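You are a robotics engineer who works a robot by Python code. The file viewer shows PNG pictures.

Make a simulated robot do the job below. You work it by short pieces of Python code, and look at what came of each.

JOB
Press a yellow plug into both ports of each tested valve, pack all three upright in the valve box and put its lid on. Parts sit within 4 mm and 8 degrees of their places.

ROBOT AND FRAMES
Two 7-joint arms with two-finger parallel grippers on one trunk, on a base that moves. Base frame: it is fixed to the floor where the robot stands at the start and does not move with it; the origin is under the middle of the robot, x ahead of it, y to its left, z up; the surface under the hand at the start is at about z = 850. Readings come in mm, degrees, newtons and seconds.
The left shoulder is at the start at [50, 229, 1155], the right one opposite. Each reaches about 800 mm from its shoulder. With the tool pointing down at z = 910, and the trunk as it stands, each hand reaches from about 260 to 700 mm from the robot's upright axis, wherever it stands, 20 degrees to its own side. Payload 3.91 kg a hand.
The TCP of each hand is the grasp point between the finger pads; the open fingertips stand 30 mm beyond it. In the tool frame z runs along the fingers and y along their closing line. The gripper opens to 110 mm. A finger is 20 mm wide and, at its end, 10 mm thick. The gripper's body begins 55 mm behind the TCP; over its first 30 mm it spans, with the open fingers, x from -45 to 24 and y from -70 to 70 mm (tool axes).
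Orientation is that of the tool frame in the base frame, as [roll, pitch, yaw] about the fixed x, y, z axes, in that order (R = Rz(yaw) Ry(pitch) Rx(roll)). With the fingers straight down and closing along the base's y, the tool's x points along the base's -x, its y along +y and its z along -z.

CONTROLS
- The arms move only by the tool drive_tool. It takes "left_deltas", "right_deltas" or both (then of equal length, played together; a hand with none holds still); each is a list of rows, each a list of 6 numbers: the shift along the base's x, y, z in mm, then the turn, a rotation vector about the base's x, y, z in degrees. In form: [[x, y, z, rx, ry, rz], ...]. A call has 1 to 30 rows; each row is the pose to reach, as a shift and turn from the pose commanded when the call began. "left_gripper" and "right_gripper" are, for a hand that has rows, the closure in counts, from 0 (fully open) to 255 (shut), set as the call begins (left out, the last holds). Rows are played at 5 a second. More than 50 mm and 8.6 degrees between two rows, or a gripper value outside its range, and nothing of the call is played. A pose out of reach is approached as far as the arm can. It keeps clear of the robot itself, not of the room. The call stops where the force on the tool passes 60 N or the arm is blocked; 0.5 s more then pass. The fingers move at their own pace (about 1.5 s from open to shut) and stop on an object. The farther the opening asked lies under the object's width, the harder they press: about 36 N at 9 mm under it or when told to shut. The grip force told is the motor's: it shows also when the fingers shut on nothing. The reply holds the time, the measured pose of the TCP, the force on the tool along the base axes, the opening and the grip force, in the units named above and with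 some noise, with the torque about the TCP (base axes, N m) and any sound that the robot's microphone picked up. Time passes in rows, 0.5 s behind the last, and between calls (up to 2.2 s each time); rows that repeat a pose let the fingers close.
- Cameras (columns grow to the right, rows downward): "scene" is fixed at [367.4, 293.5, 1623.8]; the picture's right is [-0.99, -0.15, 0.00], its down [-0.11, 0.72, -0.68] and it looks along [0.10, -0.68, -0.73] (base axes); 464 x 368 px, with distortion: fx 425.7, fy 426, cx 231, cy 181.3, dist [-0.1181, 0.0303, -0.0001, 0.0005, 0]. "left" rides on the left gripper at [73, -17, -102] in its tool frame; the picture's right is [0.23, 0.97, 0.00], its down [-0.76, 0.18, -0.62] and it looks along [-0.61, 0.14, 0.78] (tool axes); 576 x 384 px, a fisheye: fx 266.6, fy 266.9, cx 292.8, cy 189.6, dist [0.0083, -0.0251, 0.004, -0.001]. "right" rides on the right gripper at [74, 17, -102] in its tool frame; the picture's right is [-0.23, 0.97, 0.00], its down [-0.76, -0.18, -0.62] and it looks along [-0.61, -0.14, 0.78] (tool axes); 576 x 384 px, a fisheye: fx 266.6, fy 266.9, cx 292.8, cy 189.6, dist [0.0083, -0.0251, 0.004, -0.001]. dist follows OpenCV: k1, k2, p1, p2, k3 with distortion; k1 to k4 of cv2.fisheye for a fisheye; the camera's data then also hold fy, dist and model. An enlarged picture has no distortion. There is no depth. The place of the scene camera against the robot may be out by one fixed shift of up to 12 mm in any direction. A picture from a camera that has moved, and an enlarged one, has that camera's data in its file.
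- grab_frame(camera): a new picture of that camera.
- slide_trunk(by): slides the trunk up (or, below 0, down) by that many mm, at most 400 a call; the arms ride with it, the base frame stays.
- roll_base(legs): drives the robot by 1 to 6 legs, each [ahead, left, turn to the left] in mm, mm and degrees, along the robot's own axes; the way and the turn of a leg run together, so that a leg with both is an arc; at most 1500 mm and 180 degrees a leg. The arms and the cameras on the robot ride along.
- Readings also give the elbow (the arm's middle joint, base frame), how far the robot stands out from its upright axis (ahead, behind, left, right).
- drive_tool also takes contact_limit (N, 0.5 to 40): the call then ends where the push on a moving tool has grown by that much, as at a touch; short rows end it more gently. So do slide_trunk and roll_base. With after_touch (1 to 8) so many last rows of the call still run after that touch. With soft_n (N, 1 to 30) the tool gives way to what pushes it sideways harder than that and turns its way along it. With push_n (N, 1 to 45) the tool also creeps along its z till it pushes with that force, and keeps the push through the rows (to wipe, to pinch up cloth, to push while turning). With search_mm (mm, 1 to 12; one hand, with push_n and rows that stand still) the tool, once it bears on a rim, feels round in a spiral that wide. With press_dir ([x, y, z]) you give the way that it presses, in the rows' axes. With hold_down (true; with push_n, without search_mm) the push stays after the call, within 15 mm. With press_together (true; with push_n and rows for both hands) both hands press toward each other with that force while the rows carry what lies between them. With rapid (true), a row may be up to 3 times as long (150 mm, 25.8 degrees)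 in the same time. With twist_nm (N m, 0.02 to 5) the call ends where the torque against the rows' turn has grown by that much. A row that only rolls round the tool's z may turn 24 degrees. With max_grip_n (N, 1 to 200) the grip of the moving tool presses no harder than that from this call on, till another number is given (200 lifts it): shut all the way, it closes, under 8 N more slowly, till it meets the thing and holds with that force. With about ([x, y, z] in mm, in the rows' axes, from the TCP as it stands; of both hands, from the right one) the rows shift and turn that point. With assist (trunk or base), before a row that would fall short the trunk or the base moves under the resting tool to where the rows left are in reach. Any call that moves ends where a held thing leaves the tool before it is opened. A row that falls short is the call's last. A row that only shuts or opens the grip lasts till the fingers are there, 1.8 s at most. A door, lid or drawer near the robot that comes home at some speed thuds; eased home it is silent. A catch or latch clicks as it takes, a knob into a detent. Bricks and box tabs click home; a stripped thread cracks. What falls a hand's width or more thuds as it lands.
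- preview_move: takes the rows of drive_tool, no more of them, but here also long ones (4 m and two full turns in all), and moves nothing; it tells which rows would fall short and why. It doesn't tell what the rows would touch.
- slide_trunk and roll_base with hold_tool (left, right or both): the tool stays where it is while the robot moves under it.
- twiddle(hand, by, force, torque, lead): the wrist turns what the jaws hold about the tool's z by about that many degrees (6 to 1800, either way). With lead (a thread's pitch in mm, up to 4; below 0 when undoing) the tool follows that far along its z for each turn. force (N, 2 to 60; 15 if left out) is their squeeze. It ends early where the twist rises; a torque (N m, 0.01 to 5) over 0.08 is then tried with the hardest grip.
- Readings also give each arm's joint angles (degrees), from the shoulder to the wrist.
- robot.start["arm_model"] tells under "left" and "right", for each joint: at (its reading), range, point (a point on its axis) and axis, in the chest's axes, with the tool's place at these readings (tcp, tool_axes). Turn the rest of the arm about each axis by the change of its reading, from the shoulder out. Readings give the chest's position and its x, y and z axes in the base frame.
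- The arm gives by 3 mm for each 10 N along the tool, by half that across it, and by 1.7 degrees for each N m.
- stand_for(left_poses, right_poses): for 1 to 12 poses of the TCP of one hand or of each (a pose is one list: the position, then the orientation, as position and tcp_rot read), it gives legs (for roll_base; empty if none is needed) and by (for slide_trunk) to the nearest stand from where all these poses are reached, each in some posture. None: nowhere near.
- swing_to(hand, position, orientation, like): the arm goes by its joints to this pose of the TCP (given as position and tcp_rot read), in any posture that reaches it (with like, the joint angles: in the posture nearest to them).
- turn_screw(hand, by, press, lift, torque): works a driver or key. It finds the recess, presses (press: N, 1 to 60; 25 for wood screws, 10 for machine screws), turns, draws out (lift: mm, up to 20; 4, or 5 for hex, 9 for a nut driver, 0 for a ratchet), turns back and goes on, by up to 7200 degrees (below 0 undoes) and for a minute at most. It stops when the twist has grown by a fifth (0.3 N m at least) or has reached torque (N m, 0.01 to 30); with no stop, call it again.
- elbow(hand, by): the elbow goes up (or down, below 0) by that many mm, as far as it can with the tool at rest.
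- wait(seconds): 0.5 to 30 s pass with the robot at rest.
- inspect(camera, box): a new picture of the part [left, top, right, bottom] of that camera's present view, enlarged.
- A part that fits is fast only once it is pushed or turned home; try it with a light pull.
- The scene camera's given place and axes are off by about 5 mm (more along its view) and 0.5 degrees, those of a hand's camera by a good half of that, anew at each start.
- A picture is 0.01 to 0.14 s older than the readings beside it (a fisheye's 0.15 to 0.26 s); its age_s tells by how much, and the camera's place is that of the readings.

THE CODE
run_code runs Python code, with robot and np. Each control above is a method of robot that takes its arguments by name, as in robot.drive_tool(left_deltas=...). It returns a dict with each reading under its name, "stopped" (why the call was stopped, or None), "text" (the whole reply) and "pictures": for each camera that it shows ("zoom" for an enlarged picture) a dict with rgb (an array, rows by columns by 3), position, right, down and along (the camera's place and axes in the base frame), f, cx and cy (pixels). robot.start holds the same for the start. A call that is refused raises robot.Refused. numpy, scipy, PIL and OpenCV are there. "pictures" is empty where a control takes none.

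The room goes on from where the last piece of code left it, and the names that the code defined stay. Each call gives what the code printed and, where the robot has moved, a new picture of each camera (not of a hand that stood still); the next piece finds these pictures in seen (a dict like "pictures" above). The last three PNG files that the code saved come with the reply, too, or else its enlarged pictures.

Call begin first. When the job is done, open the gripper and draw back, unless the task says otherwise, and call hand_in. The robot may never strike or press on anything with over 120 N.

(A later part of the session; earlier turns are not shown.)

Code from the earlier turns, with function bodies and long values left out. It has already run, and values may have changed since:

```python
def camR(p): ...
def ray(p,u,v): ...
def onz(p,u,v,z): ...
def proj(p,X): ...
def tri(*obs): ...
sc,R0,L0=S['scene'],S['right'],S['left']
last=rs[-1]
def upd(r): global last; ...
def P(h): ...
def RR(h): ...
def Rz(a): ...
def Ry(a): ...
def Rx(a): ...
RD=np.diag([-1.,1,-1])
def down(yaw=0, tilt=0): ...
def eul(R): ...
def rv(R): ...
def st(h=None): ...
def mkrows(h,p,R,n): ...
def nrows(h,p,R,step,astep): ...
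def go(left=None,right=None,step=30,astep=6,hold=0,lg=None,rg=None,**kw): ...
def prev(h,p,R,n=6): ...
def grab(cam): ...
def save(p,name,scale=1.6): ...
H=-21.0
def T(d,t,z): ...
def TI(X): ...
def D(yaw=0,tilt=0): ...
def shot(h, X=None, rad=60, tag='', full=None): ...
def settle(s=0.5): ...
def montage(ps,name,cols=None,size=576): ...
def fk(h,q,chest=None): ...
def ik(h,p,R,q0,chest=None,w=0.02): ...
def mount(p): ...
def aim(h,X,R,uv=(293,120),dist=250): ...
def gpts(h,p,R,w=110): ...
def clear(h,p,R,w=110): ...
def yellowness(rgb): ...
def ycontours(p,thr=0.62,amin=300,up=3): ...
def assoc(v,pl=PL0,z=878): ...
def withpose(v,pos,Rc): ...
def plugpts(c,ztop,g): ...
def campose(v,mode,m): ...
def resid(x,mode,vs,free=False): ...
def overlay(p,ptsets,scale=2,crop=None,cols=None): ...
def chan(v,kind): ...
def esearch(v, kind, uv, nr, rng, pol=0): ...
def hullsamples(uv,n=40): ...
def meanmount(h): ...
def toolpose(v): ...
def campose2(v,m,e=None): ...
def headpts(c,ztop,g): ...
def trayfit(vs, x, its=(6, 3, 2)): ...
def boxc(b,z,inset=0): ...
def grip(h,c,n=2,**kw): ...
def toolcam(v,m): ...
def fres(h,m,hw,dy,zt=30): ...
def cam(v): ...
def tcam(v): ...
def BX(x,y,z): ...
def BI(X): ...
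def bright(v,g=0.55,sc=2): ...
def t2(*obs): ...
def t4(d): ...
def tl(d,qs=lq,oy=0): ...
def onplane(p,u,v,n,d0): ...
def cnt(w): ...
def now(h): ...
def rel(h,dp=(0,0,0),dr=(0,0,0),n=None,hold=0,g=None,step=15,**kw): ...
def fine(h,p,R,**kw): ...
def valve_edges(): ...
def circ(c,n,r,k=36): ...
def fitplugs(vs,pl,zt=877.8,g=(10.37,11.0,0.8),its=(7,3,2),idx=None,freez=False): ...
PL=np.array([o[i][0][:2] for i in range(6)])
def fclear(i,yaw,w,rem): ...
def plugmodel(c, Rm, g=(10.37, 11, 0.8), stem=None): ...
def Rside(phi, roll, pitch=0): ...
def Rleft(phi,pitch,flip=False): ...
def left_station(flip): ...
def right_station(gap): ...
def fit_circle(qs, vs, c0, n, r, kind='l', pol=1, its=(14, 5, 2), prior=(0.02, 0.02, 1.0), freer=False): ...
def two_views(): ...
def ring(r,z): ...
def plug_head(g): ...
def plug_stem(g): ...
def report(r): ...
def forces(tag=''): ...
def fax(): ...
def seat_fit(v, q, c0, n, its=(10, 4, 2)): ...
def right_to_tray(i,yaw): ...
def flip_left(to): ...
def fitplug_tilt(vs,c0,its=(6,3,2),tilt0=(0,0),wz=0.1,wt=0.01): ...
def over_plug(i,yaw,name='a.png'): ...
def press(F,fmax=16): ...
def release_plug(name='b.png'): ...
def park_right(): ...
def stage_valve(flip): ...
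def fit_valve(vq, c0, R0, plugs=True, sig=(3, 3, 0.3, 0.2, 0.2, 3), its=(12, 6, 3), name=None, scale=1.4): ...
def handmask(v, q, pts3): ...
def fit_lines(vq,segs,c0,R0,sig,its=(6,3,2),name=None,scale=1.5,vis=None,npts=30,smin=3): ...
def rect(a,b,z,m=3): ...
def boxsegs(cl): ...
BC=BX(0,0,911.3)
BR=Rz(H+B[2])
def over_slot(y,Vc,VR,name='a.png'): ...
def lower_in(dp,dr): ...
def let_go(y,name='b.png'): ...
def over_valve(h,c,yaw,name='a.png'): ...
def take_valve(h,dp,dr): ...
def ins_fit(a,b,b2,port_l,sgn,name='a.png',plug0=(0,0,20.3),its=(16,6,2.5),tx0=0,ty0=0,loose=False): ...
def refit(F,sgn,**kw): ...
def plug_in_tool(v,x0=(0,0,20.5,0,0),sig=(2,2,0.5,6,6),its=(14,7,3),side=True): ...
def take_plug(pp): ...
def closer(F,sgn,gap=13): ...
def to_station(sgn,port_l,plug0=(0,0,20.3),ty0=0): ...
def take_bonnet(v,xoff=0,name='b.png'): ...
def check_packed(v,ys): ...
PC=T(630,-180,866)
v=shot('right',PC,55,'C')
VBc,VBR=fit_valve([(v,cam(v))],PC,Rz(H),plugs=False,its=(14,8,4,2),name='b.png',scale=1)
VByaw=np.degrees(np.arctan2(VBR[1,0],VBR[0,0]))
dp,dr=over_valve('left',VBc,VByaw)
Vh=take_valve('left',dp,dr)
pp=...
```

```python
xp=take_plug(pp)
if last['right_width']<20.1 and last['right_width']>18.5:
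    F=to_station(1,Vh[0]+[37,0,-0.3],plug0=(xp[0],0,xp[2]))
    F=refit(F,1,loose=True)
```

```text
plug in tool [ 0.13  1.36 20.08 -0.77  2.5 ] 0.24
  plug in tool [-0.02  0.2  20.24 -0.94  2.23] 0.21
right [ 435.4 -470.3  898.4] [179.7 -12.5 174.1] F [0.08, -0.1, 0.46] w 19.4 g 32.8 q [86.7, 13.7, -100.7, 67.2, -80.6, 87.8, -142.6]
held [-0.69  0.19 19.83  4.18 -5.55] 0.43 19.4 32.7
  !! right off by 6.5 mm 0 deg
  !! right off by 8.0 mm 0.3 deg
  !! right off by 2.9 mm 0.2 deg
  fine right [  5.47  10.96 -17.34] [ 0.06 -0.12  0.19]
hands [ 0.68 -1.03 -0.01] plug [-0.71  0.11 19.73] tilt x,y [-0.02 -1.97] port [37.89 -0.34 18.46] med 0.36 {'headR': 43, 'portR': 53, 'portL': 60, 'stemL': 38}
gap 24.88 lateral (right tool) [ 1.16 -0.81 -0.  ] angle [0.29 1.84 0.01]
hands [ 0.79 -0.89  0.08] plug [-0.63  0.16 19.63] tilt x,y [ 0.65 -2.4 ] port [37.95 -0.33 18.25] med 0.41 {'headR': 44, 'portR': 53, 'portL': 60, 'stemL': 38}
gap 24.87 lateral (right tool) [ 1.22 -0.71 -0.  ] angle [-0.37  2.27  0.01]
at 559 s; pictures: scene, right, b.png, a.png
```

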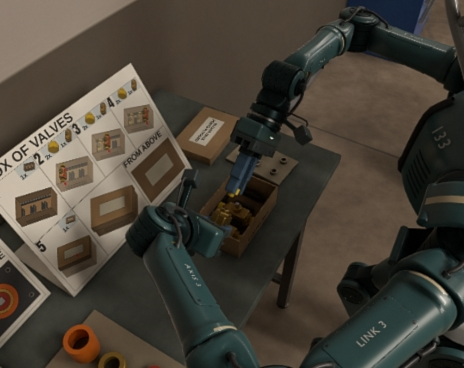

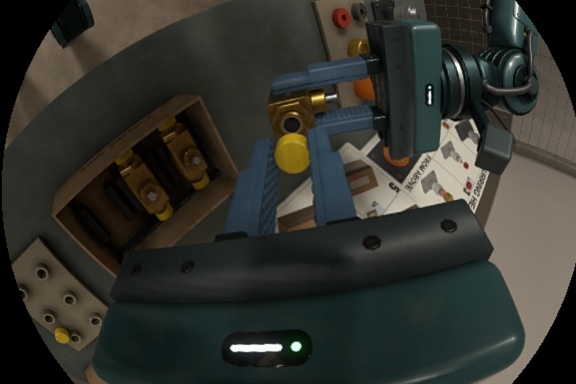

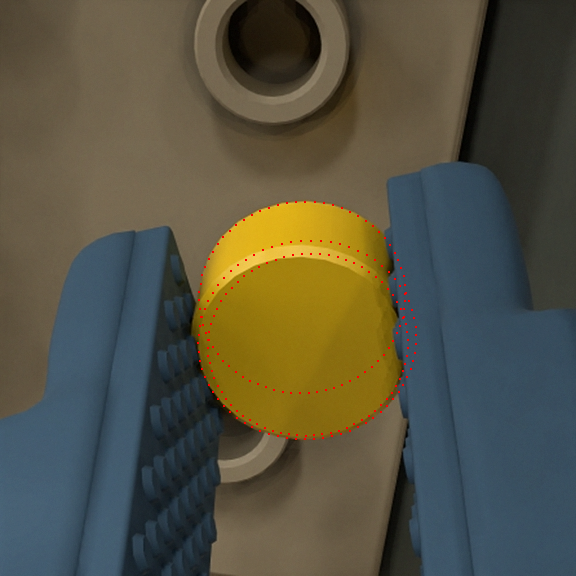

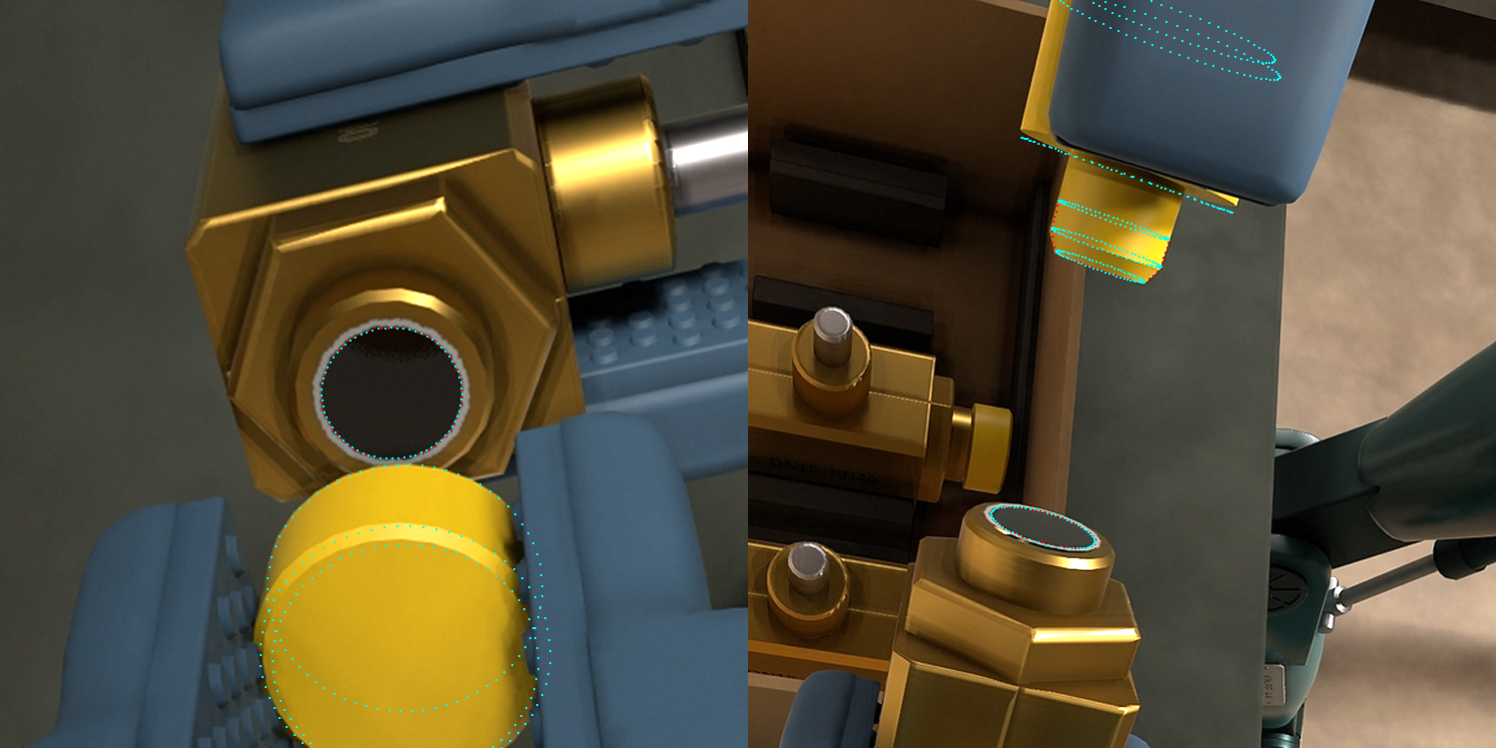

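```python
dr=F['ang']*0.9; arm=F['tip']-F['pR']
rel('right',F['lat']-F['n']*(F['gap']-13)-np.cross(np.radians(dr),arm),dr,n=3,hold=2); settle(0.6); F=refit(F,1)
if np.linalg.norm(F['lat'])<1.6:
    ok=press(F)
    if ok: a,b=release_plug()
```

```text
hands [ 0.78 -0.05 -0.53] plug [-0.76  0.21 19.72] tilt x,y [ 0.62 -2.09] port [37.95 -0.31 18.24] med 0.34 {'headR': 43, 'portR': 32, 'portL': 60, 'stemL': 37}
gap 14.37 lateral (right tool) [0.24 0.56 0.02] angle [-0.01 -0.14 -0.  ]
0 FR [-0.09  0.27  0.06] FL [-0.02  0.1   0.12] dist 76.4 w 27.5 19.4
1.5 FR [-0.01 -0.6  -1.07] FL [-0.1   0.83  0.87] dist 75.9 w 27.5 19.5
3.0 FR [ 0.32 -1.35 -1.66] FL [-0.63  1.37  2.23] dist 75.8 w 27.5 19.5
4.5 FR [ 0.21 -2.17 -3.47] FL [-0.42  2.16  3.8 ] dist 73.3 w 27.5 19.5
6.0 FR [ 1.26 -1.79 -4.81] FL [-0.89  1.54  4.93] dist 73.1 w 27.5 19.5
7.5 FR [ 1.2  -1.58 -5.95] FL [-1.31  1.12  5.67] dist 71.7 w 27.5 19.5
9.0 FR [ 1.16 -1.5  -7.1 ] FL [-1.21  1.73  6.85] dist 71.1 w 27.5 19.5
10.5 FR [ 1.96 -1.4  -5.99] FL [-1.51  1.03  6.33] dist 68.1 w 27.5 19.5
  >> heard: snap
12.0 FR [ 1.54 -1.07 -5.73] FL [-1.53  0.76  6.4 ] dist 68.3 w 27.5 19.5
13.5 FR [ 1.19 -1.03 -7.37] FL [-1.14  1.58  7.61] dist 68.3 w 27.5 19.5
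15.0 FR [ 1.1  -0.63 -8.2 ] FL [-1.54  0.2   8.65] dist 68.6 w 27.5 19.7
16.5 FR [  1.81  -1.03 -10.35] FL [-1.98  1.21 10.35] dist 68.6 w 27.5 19.7
18.0 FR [  2.1   -2.05 -13.04] FL [-1.66  1.51 12.7 ] dist 66.9 w 27.5 19.7
pull FR [0.72 1.16 2.63] FL [-0.66 -1.03 -2.32] dist 65.9 w 27.5 19.7
holds a pull: True
zero FR [0.62 0.38 1.1 ] FL [-0.31 -0.64 -0.88] dist 65.9 w 27.5 19.7
off FR [ 0.03 -0.04 -0.07] FL [-0.   -0.09 -0.54] dist 113.6 w 27.5 35.5
at 580 s; pictures: scene, right, a.png, b.png
```

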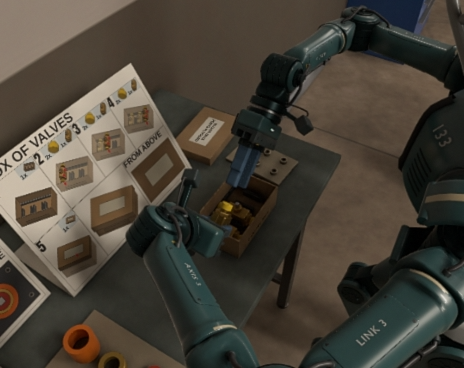

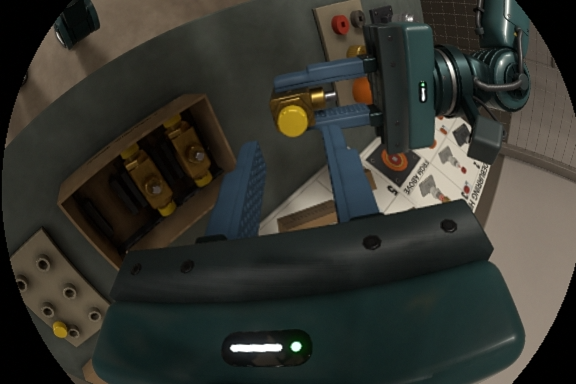

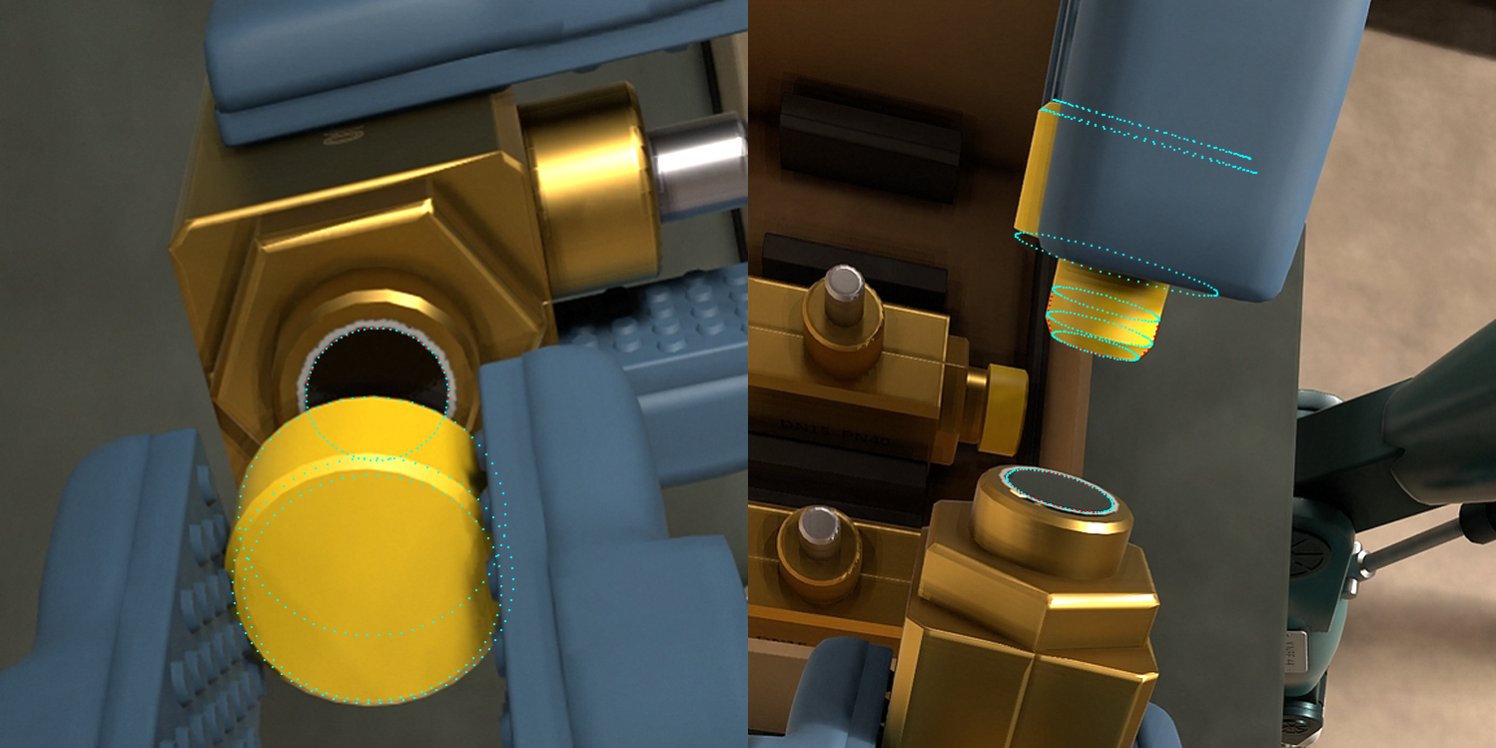

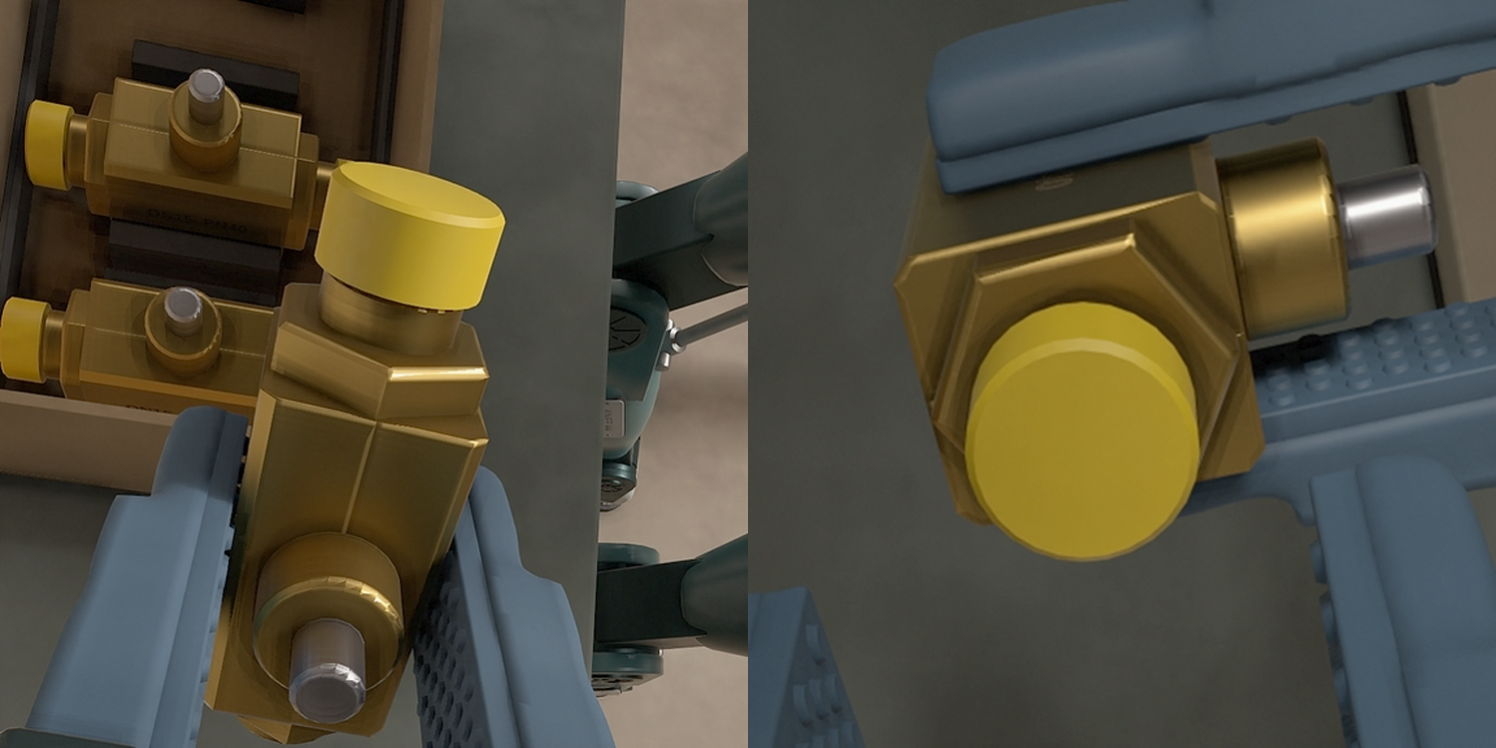

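```python
port1=F['x'][7:10].copy()
right_to_tray(4,5); flip_left(1); st()
pp=over_plug(4,5,'c.png')
xp=take_plug(pp)
if 18.5<last['right_width']<20.1:
    F=to_station(-1,np.array([port1[0]-74,-0.1,18.6]),plug0=(xp[0],0,xp[2]))
    F=closer(F,-1)
```

```text
!! right off by 2.4 mm 0.5 deg
  !! left off by 2.7 mm 0.3 deg
left [ 467.4 -157.9 1002.4] [-179.8   45.1   64.4] F [0.2, 0.3, -4.7] w 27.5 g 35.7 q [109.7, 67.7, -122.6, 103.1, -39.3, 59.5, 98.9]
right [ 412.6 -534.  1030.1] [-180.    -0.1  163.5] F [0.2, 0.0, 0.2] w 35.5 g 0.0 q [98.0, 31.2, -94.4, 87.4, -83.2, 90.0, -128.7]
  fine right [ -2.72   0.21 -38.08] [ 0.08  0.01 -0.04]
plug seen at [ 578.4  -350.07  878.36    0.01    0.  ] 0.17 vs [ 578.39 -349.73  878.36    0.      0.  ] in tool [-0.54 -1.73 42.72]
  plug in tool [ 0.09  1.09 18.91  0.5   3.79] 0.28
  plug in tool [ 0.87 -0.35 18.58 -3.2   3.74] 0.44
  plug in tool [-0.5   0.1  19.05 -0.43  4.14] 0.29
right [ 413.6 -532.6  898.1] [179.9   0.3 164. ] F [-0.18, -0.17, 0.05] w 19.4 g 32.5 q [85.1, 30.1, -99.8, 85.5, -93.5, 77.2, -128.9]
held [-0.76  0.1  19.82  4.9   0.08] 0.37 19.4 32.8
  !! right off by 2.7 mm 0 deg
  !! right off by 2.7 mm 0.2 deg
  fine right [  7.57  15.29 -16.17] [-0.03 -0.08  0.21]
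hands [ 0.58  0.75 -0.78] plug [-0.58 -0.05 19.51] tilt x,y [-0.04 -0.33] port [-36.35  -0.13  18.68] med 0.61 {'headR': 45, 'portR': 52}
gap 23.54 lateral (right tool) [ 1.08 -1.52 -0.01] angle [0.11 0.66 0.  ]
hands [ 0.5  -0.6  -0.12] plug [-0.5  -0.05 19.47] tilt x,y [-0.09 -0.63] port [-36.31  -0.23  18.44] med 0.41 {'headR': 45, 'portR': 34}
gap 12.77 lateral (right tool) [ 0.71  0.5  -0.  ] angle [0.15 0.87 0.  ]
at 611 s; pictures: scene, right, left, c.png, b.png, a.png
```

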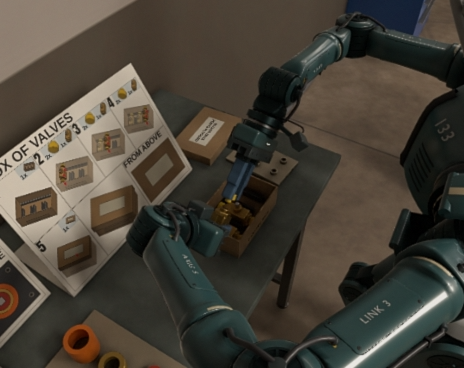

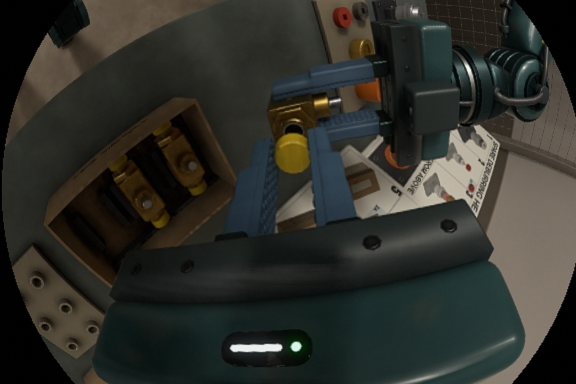

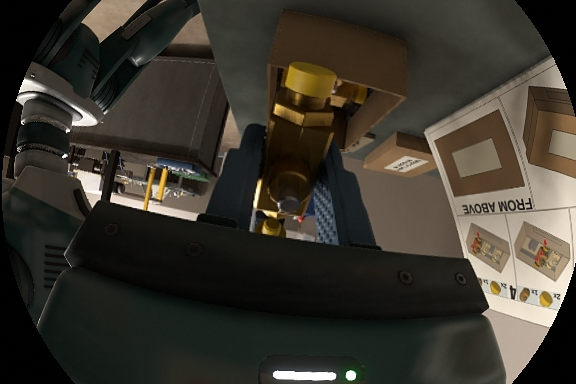

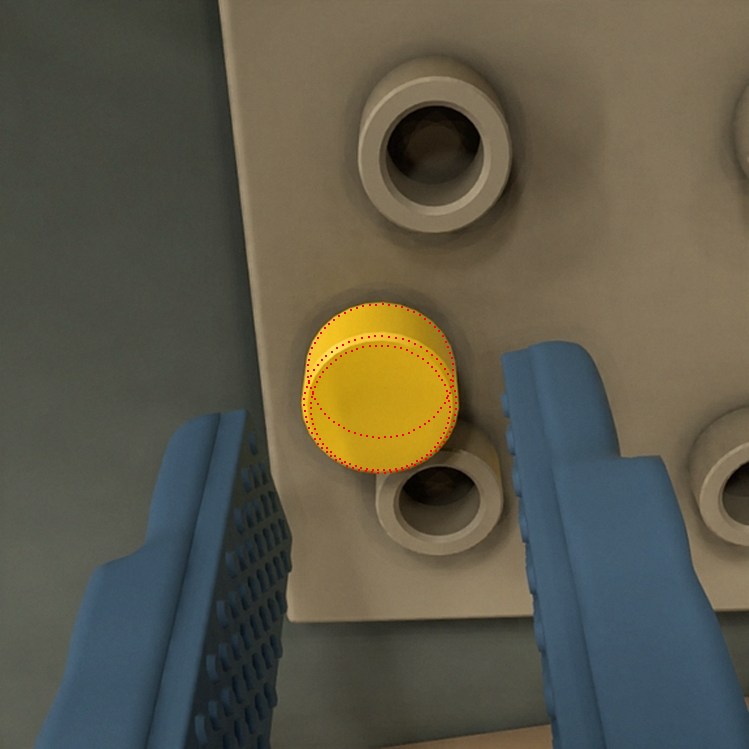

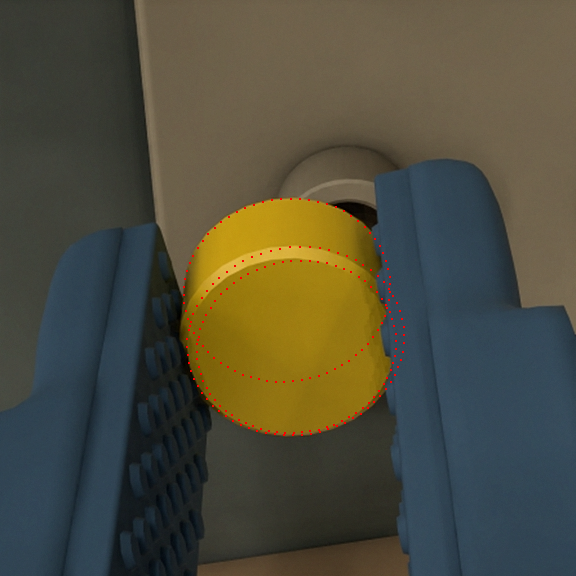

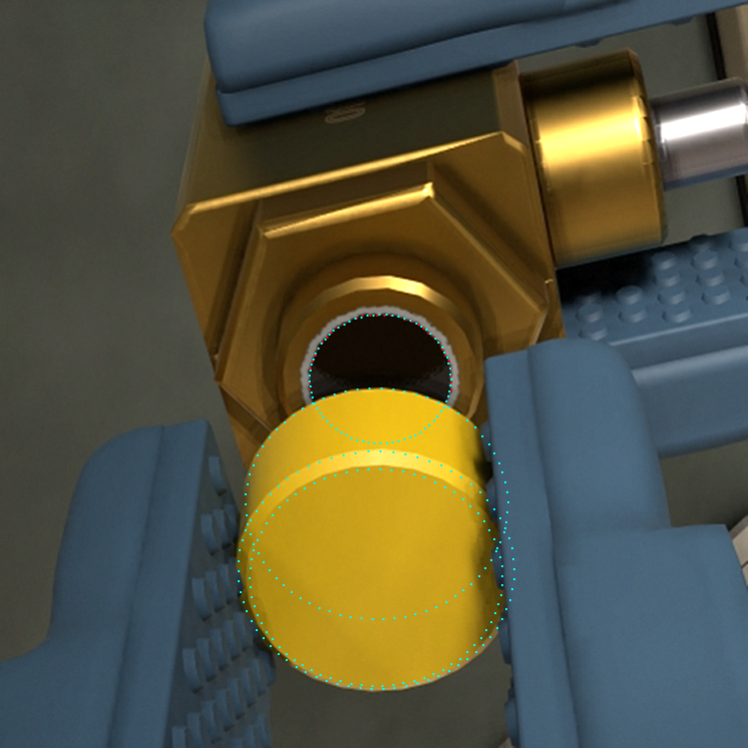

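```python
ok=press(F)
if ok:
    a,b=release_plug('d.png')
    park_right(); go(right=(T(480,-420,1060),D(0,0)))
    v=stage_valve(1)
    Vc,VR=take_bonnet(v,-0.8)
    dp,dr=over_slot(-55,Vc,VR)
```

```text
0 FR [-0.11 -0.06 -0.21] FL [ 0.18 -0.04 -0.05] dist 75.0 w 27.5 19.4
1.5 FR [-0.01 -0.18 -0.87] FL [-0.35 -0.6   1.24] dist 73.8 w 27.5 19.4
3.0 FR [-0.82  0.13 -1.63] FL [ 0.62 -0.52  2.18] dist 72.7 w 27.5 19.4
4.5 FR [-0.47 -0.27 -4.  ] FL [0.69 0.17 4.13] dist 72.1 w 27.5 19.4
6.0 FR [-1.44 -0.28 -4.93] FL [ 1.13 -0.08  4.95] dist 72.8 w 27.5 19.4
7.5 FR [-0.83 -0.55 -5.95] FL [ 1.19 -0.18  5.97] dist 70.5 w 27.5 19.4
9.0 FR [-0.42 -1.32 -7.25] FL [0.6  1.28 7.21] dist 70.4 w 27.5 19.4
10.5 FR [-0.37 -0.63 -6.35] FL [0.25 0.54 6.24] dist 68.4 w 27.5 19.4
  >> heard: snap
12.0 FR [-0.28 -0.66 -5.94] FL [0.79 0.2  6.31] dist 65.8 w 27.5 19.4
13.5 FR [-0.47 -1.1  -8.46] FL [0.74 1.36 8.58] dist 66.1 w 27.5 19.4
15.0 FR [ -0.33  -1.87 -10.39] FL [ 0.46  1.27 10.11] dist 66.1 w 27.5 19.4
16.5 FR [ -0.06  -1.84 -10.78] FL [-0.12  1.62 10.93] dist 67.0 w 27.5 19.4
18.0 FR [  0.54  -1.41 -12.65] FL [-0.23  1.3  12.98] dist 66.7 w 27.5 19.4
pull FR [-0.62  0.07  2.86] FL [ 0.78 -0.07 -2.93] dist 68.4 w 27.5 19.4
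holds a pull: True
zero FR [-0.54 -0.85 -0.2 ] FL [ 0.3   1.11 -0.19] dist 65.5 w 27.5 19.4
off FR [-0.09  0.13 -0.15] FL [ 0.11 -0.14 -0.22] dist 109.4 w 27.5 35.4
  !! right off by 2.1 mm 0.1 deg
  !! right off by 2.9 mm 0.4 deg
  !! right off by 2.9 mm 0.3 deg
  !! left off by 2.1 mm 0.6 deg
  !! left off by 3.1 mm 0.2 deg
  fine left [ -0.46  -2.92 -68.64] [ 0.   -0.09 -0.01]
left [ 488.7 -118.1  892. ] [179.9  -0.1 158.2] F [-0.13, 0.1, -4.4] w 27.5 g 36.6 q [99.4, 55.7, -121.8, 106.7, -91.7, 65.5, -130.9]
left [ 489.6 -117.6  885.6] [-180.     0.1  158.2] F [-0.79, 0.85, 2.15] w 27.5 g 36.1 q [98.5, 55.3, -121.9, 106.1, -92.3, 64.7, -130.7]
  valve fit [-0.01 -0.52  0.48  0.08 -0.06  0.05] med 0.44
 to bonnet [-0.47 -0.25  0.46] [-0.02  0.01  0.01]
left [ 489.4 -117.7  912.8] [-180.     0.   158.2] F [0.57, 0.23, 0.65] w 18.5 g 35.9 q [101.6, 56.8, -120.1, 108.0, -90.2, 68.7, -131.1]
left [ 490.9 -118.6  999.1] [-180.     0.   158.2] F [0.2, -0.15, -4.42] w 18.5 g 35.8 q [112.0, 58.9, -116.5, 110.0, -81.9, 79.4, -133.0]
  valve fit [-0.03 -0.2   0.02  0.29 -0.03  0.27] med 0.8
in hand [ 0.03 -0.2  47.68] [-0.29 -0.03 -0.27]
  !! left off by 2.1 mm 0.6 deg
  fine left [  1.5   -0.01 -13.21] [-0.33  0.2  -0.38]
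  line fit [-0.75 -0.22  0.44  0.   -0.01 -0.2 ] med 0.17 157
valve in box frame [ -0.18 -55.5   23.  ] [-0.38  0.22  0.05]
at 663 s; pictures: scene, right, left, c.png, b.png, a.png
```

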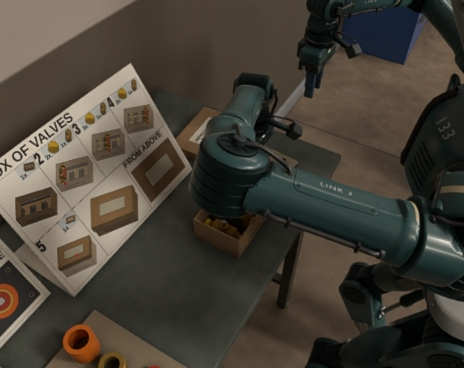

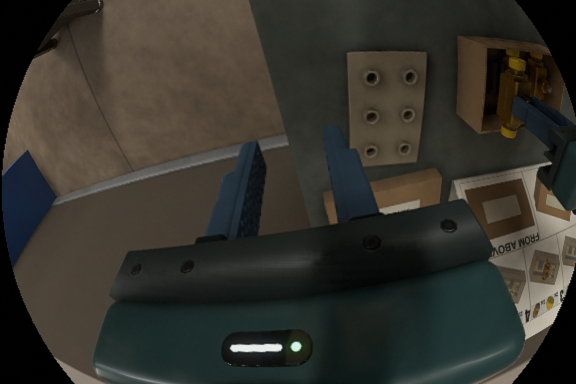

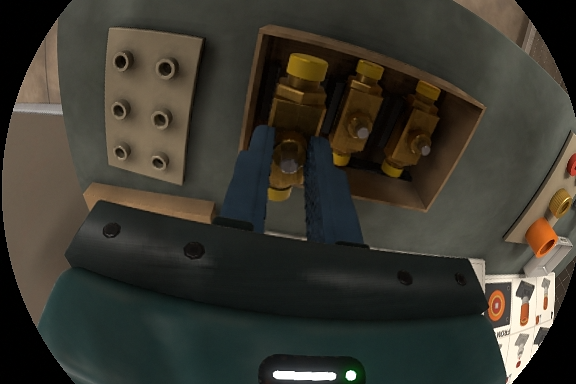

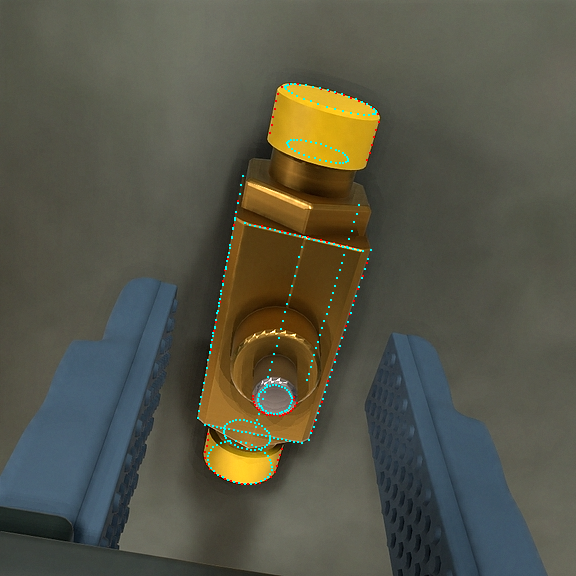

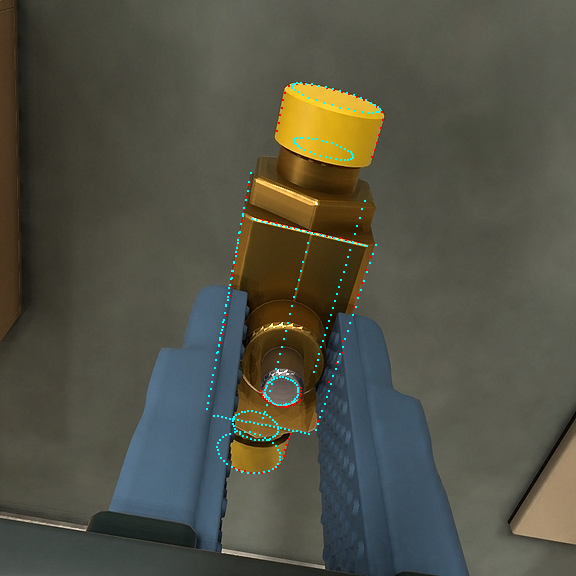

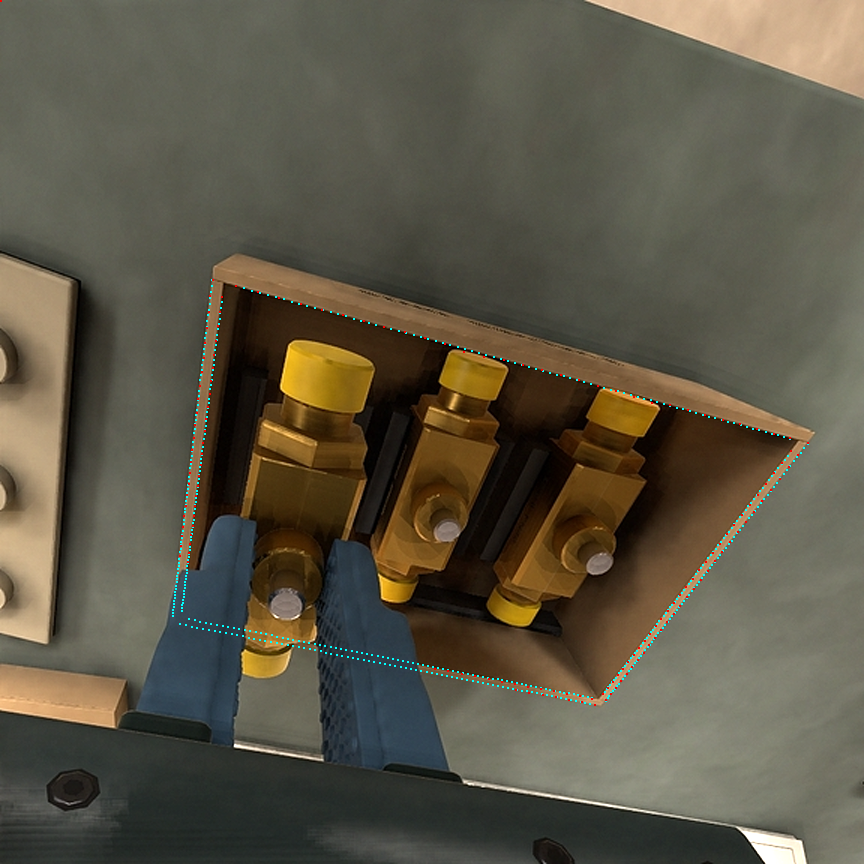

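```python
ok=lower_in(dp,dr); print(ok)
if ok:
    v=let_go(-55,'c.png'); grip('left',0,2)
    p=aim('left',BC+[0,0,-40],D(0,-14),(293,100),250); print(TI(p),clear('left',p,D(0,-14)))
    go(left=(p,D(0,-14))); settle(0.8)
    v=shot('left',BC+[0,0,-20],110,'packed'); save(bright(v,.7,2),'b.png',1); check_packed(v,[55,0,-55])
```

```text
left [ 419.5 -346.   939.5] [180.    0.  157.6] F [0.03, 0.15, -3.9] w 18.5 g 35.8 q [99.3, 18.3, -112.2, 94.9, -82.4, 70.2, -107.6]
left [ 420.9 -347.5  922.2] [180.    0.  157.6] F [0.05, -0.08, -4.96] w 18.5 g 35.7 q [97.5, 17.7, -113.1, 94.0, -83.8, 68.9, -107.5]
   920.9 [0.2, 0.06, -4.38]
   919.0 [0.05, -0.46, -3.85]
   918.5 [-0.01, -0.44, -4.14]
   917.3 [0.06, -0.08, -4.58]
   915.5 [0.64, 0.11, -2.11]
   915.5 [0.01, 0.11, 0.02]
True
left [ 419.8 -346.1  915.5] [180.    0.  157.7] F [-0.2, -0.15, -0.88] w 27.3 g 0.2 q [96.9, 17.6, -113.4, 93.9, -84.4, 68.4, -107.3]
[ 542.63 -119.85 1002.57] (971, 185)
  line fit [-0.64 -0.22  1.07 -0.   -0.01 -0.13] med 0.33 198
  valve fit [-0.4   0.36 -0.09 -0.08  0.03 -0.03] med 0.35
slot 55 valve at [ -0.4   55.36 -42.39] turn [-0.08  0.03 -0.03]
  valve fit [ 0.44 -1.13 -0.06 -0.06  0.11 -0.08] med 0.37
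slot 0 valve at [  0.44  -1.13 -42.36] turn [-0.06  0.11 -0.08]
  valve fit [ 0.63  0.84 -0.15 -0.03  0.06 -0.28] med 0.46
slot -55 valve at [  0.63 -54.16 -42.45] turn [-0.03  0.06 -0.28]
at 684 s; pictures: scene, left, c.png, b.png
```

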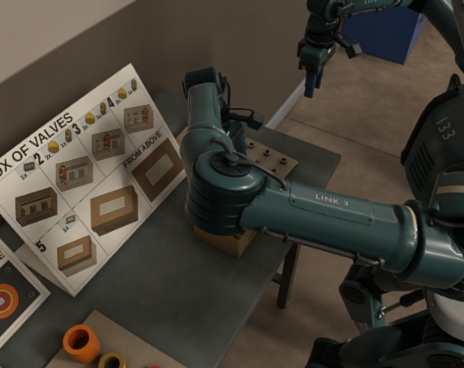

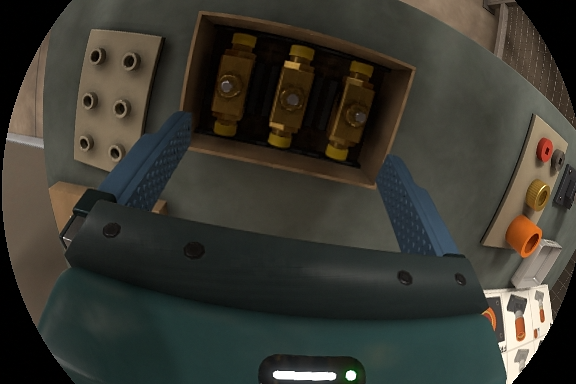

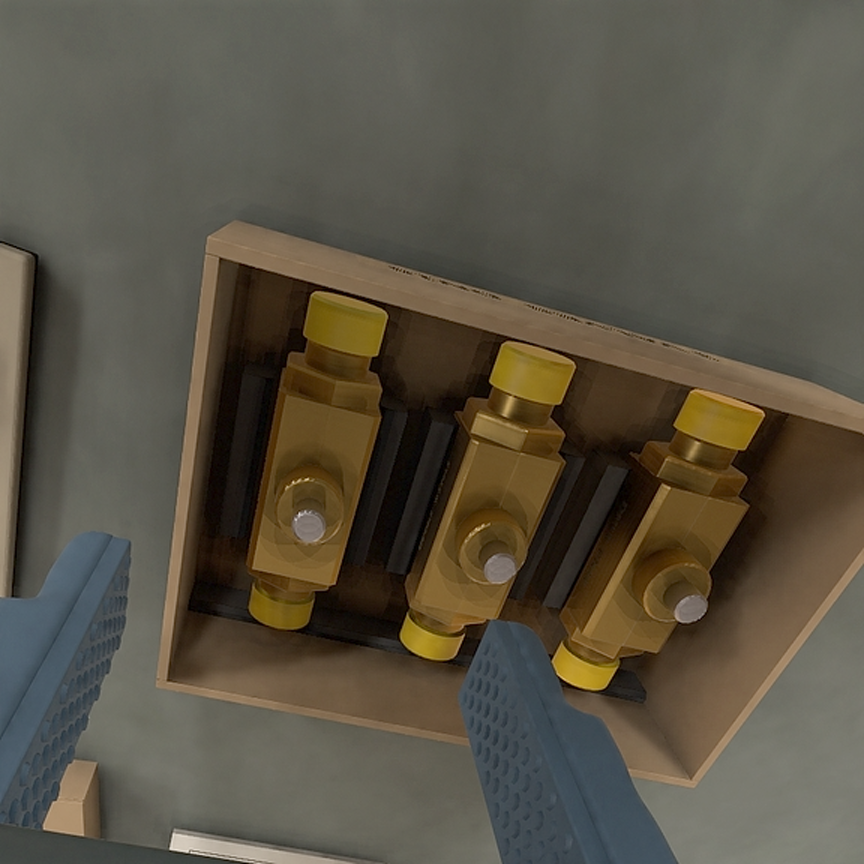

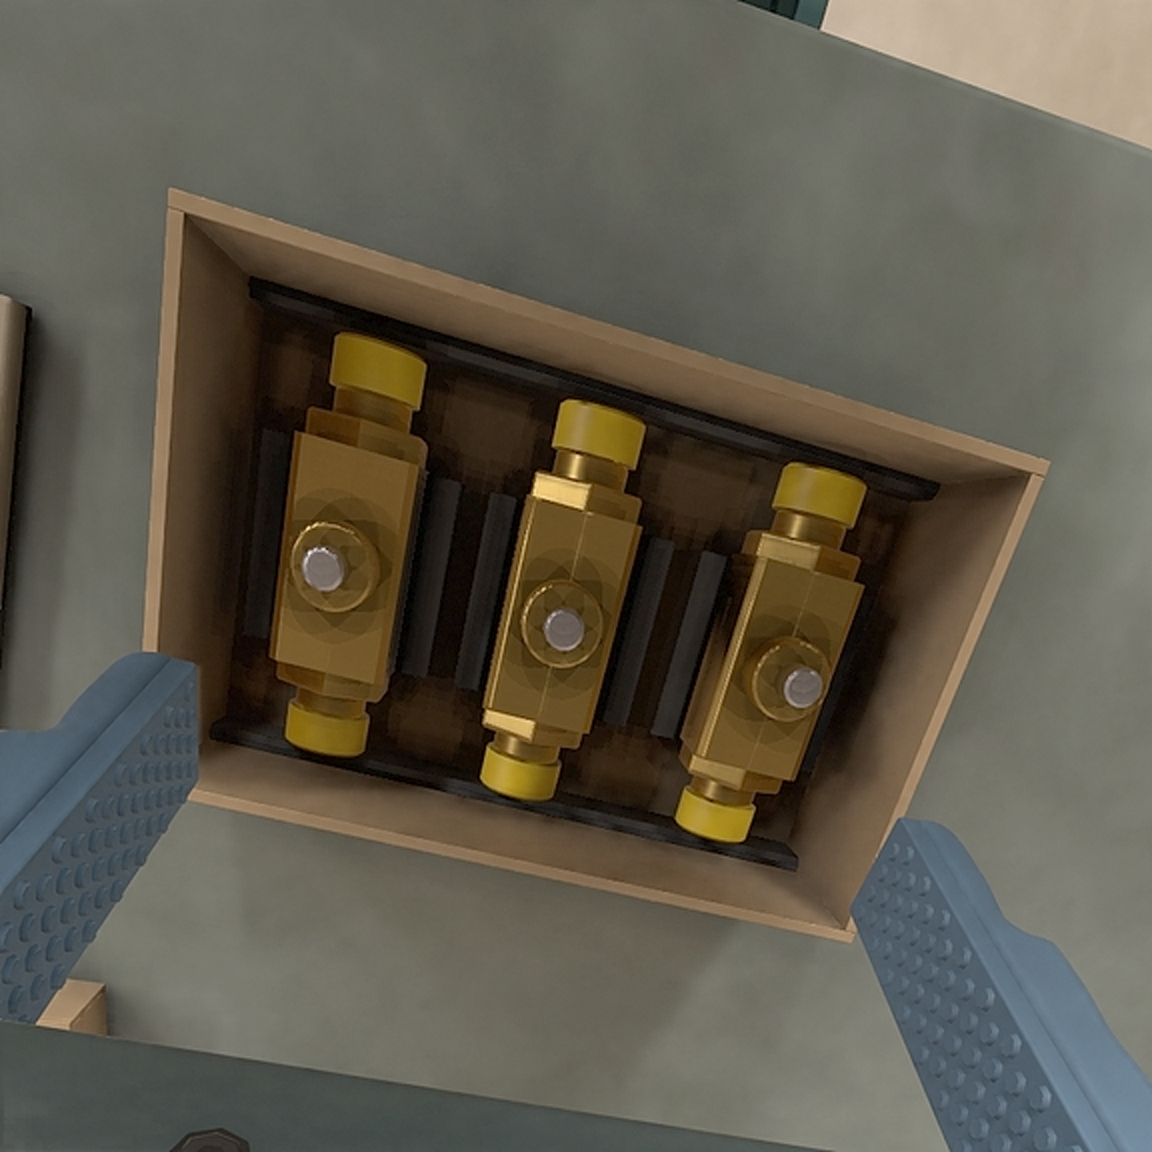

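```python
BCn=BC+BR@[-0.55,-0.25,0.4]; BRn=BR@Rz(-0.13)
go(left=(T(500,40,1050),D(0,0)))
LID=T(722.8,-324.4,877); lv2=[]
for R,uv,ds in [(D(0,15),(293,100),270),(D(0,-5),(293,100),260),(D(-90,-15),(293,100),250),(D(-45,10),(293,100),260)]:
    p=aim('right',LID,R,uv,ds); c=clear('right',p,R); q,e,m=ik('right',p,R,last['right_joint angles']); print(TI(p),c,round(e,1),round(m))
    if e>1 or c[0]<950 or (c[1] is not None and c[1]<40): continue
    go(right=(p,R)); settle(0.7); lv2.append(shot('right',LID,120,'lid'))
def lidsegs(cl,a=59.6,b=91.0,h=27):
    S=rect(a,b,0)
    for sg,vis_ in zip(rect(a,b,-h),[cl[0]<-a-8,cl[0]>a+8,cl[1]<-b-8,cl[1]>b+8]):
        if vis_: S.append(sg)
    return S
LCc,LR=fit_lines([(v,cam(v)) for v in lv2],lidsegs,LID,Rz(H+2.9),(2,2,1,0.05,0.05,1),its=(8,5,3),name='a.png',scale=1)
print(TI(LCc),eul(LR)[2]-H)
```

```text
[ 670.24 -321.41 1020.52] (989, None) 0.0 36
[ 724.89 -322.15 1020.16] (989, None) 15.9 6
[ 724.31 -351.99 1007.67] (976, None) 0.0 19
  !! right off by 2.3 mm 0.4 deg
[ 699.62 -298.03 1015.82] (985, 86) 0.0 27
  !! right off by 3.0 mm 0.2 deg
  line fit [ 0.85 -0.55 -0.65 -0.02 -0.01 -0.14] med 0.67 374
[ 723.68 -324.91  876.35] 2.7600485766009335
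at 695 s; pictures: scene, right, left, a.png
```

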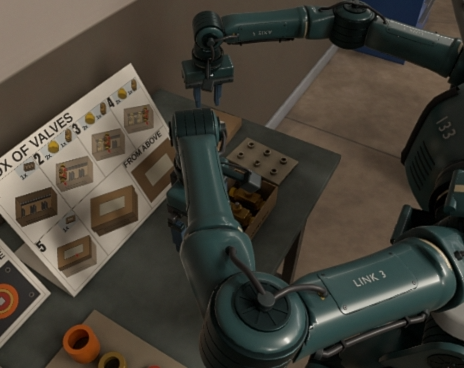

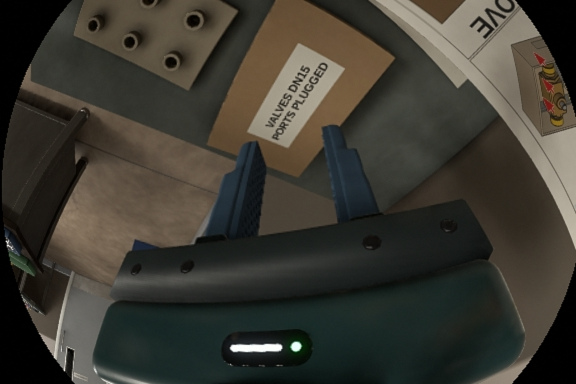

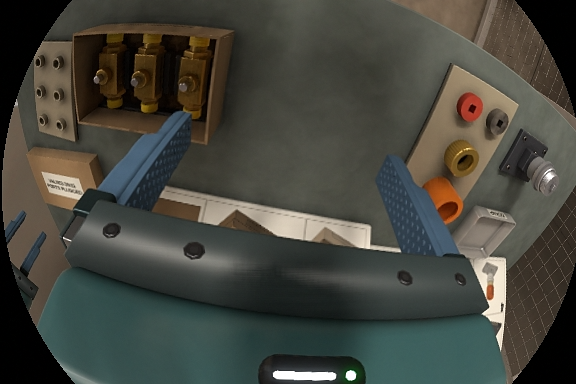

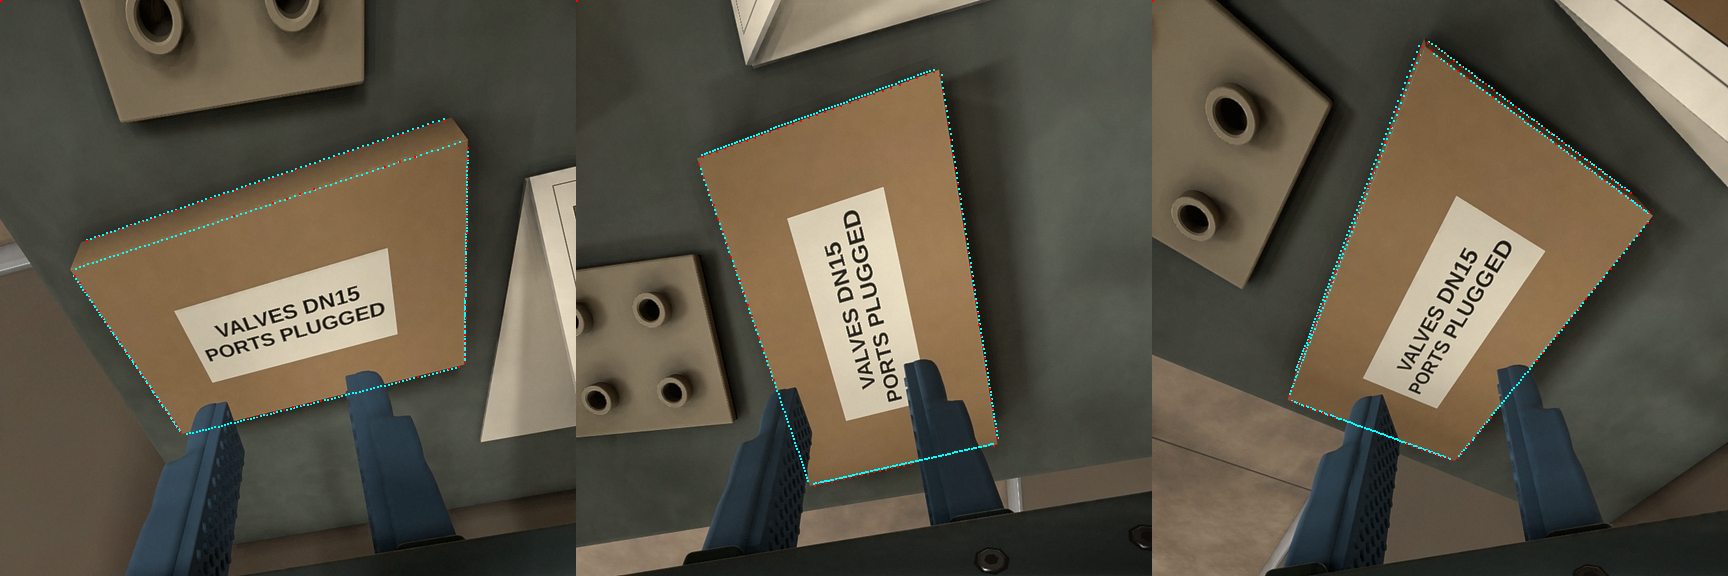

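```python
for v in lv2:
    q=cam(v); out=[]
    for sg in lidsegs((q['position']-LCc)@LR):
        Xl=np.linspace(sg[0],sg[1],40); Xw=Xl@LR.T+LCc; uv=proj(q,Xw); t=np.gradient(uv,axis=0); t/=np.linalg.norm(t,axis=1)[:,None]; nr=np.c_[t[:,1],-t[:,0]]
        e,s=esearch(v,'rgb',uv,nr,3); ok=(s>3)&handmask(v,q,Xw)
        if ok.sum()>5:
            Y=np.array([(onz(q,*p_,Xw[0,2])-LCc)@LR for p_ in e[ok]]); k=0 if sg[0][0]==sg[1][0] else 1
            out.append(('xy'[k],sg[0][2],round(float(np.median(Y[:,k])),2)))
    print(out)
q=cam(lv2[0]); print('label',[((onz(q,u,w,LCc[2])-LCc)@LR)[:2] for u,w in [(175,311),(387,248),(398,334),(213,382)]])
print('board corner',TI(onz(cam(lv2[1]),749-576,66,852)),TI(onz(cam(lv2[0]),526,178,852)),'stand',TI(onz(cam(lv2[0]),481,442,850)),'tray',TI(onz(q,120,122,860)),TI(onz(q,363,81,860)))
# board plane from its printed face
print('top corner',TI(tri((sc,132,64),(L0,32,267))[0]))
def lid_hands(c,Rl,gap,tilt=20,zt=-22.0,half=91.3):
    out={}
    for h,s in(('left',1),('right',-1)):
        R=Rl@Ry(-tilt)@RD; tip=c+Rl@[0,s*(half+10+gap),zt]
        out[h]=(tip-R[:,2]*30+Rl@[np.sin(np.radians(tilt))*9,0,10*np.sin(np.radians(tilt))],R)
    return out
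for tl_ in (15,20,25):
    LH=lid_hands(LCc,LR,6,tl_)
    for h in LH:
        q_,e,m=ik(h,*LH[h],last[h+'_joint angles']); print(tl_,h,TI(LH[h][0]),clear(h,*LH[h],0),q_.round(),round(e,1),round(m))
```

```text
[('x', 0, -59.83), ('x', 0, 58.9), ('y', 0, -90.87), ('y', 0, 91.16), ('x', -27, -59.05)]
[('x', 0, -59.39), ('x', 0, 59.23), ('y', 0, -92.28), ('y', 0, 90.13)]
[('x', 0, -60.06), ('x', 0, 59.77), ('y', 0, -91.42), ('y', 0, 91.16), ('x', -27, -58.75), ('y', -27, 90.93)]
label [array([-24.78, -54.12]), array([-24.76,  54.88]), array([25.32, 55.32]), array([ 24.74, -54.22])]
board corner [ 691.86 -201.48  852.  ] [ 692.94 -200.86  852.  ] stand [ 888.03 -204.09  850.  ] tray [ 625.77 -372.11  860.  ] [ 636.1  -273.97  860.  ]
top corner [ 850.75 -213.79 1113.25]
15 left [ 713.08 -217.99  885.87] (854, -21) [  83.  -11. -112.   25.  -85.   63. -138.] 0.1 12
15 right [ 723.42 -432.34  885.95] (854, None) [  81.   24.  -98.   51.  -96.   63. -153.] 0.0 19
20 left [ 711.34 -218.07  885.92] (854, -20) [  85.   -6. -114.   38.  -91.   59. -127.] 0.0 17
20 right [ 721.67 -432.42  885.99] (854, None) [  82.   27. -100.   58. -100.   57. -147.] 0.0 25
25 left [ 709.65 -218.16  885.72] (854, -20) [  86.   -4. -115.   46.  -99.   55. -118.] 0.0 19
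25 right [ 719.98 -432.51  885.8 ] (854, None) [  83.   30. -103.   65. -105.   52. -140.] 0.0 32
at 695 s; pictures: none, as the robot has not moved
```

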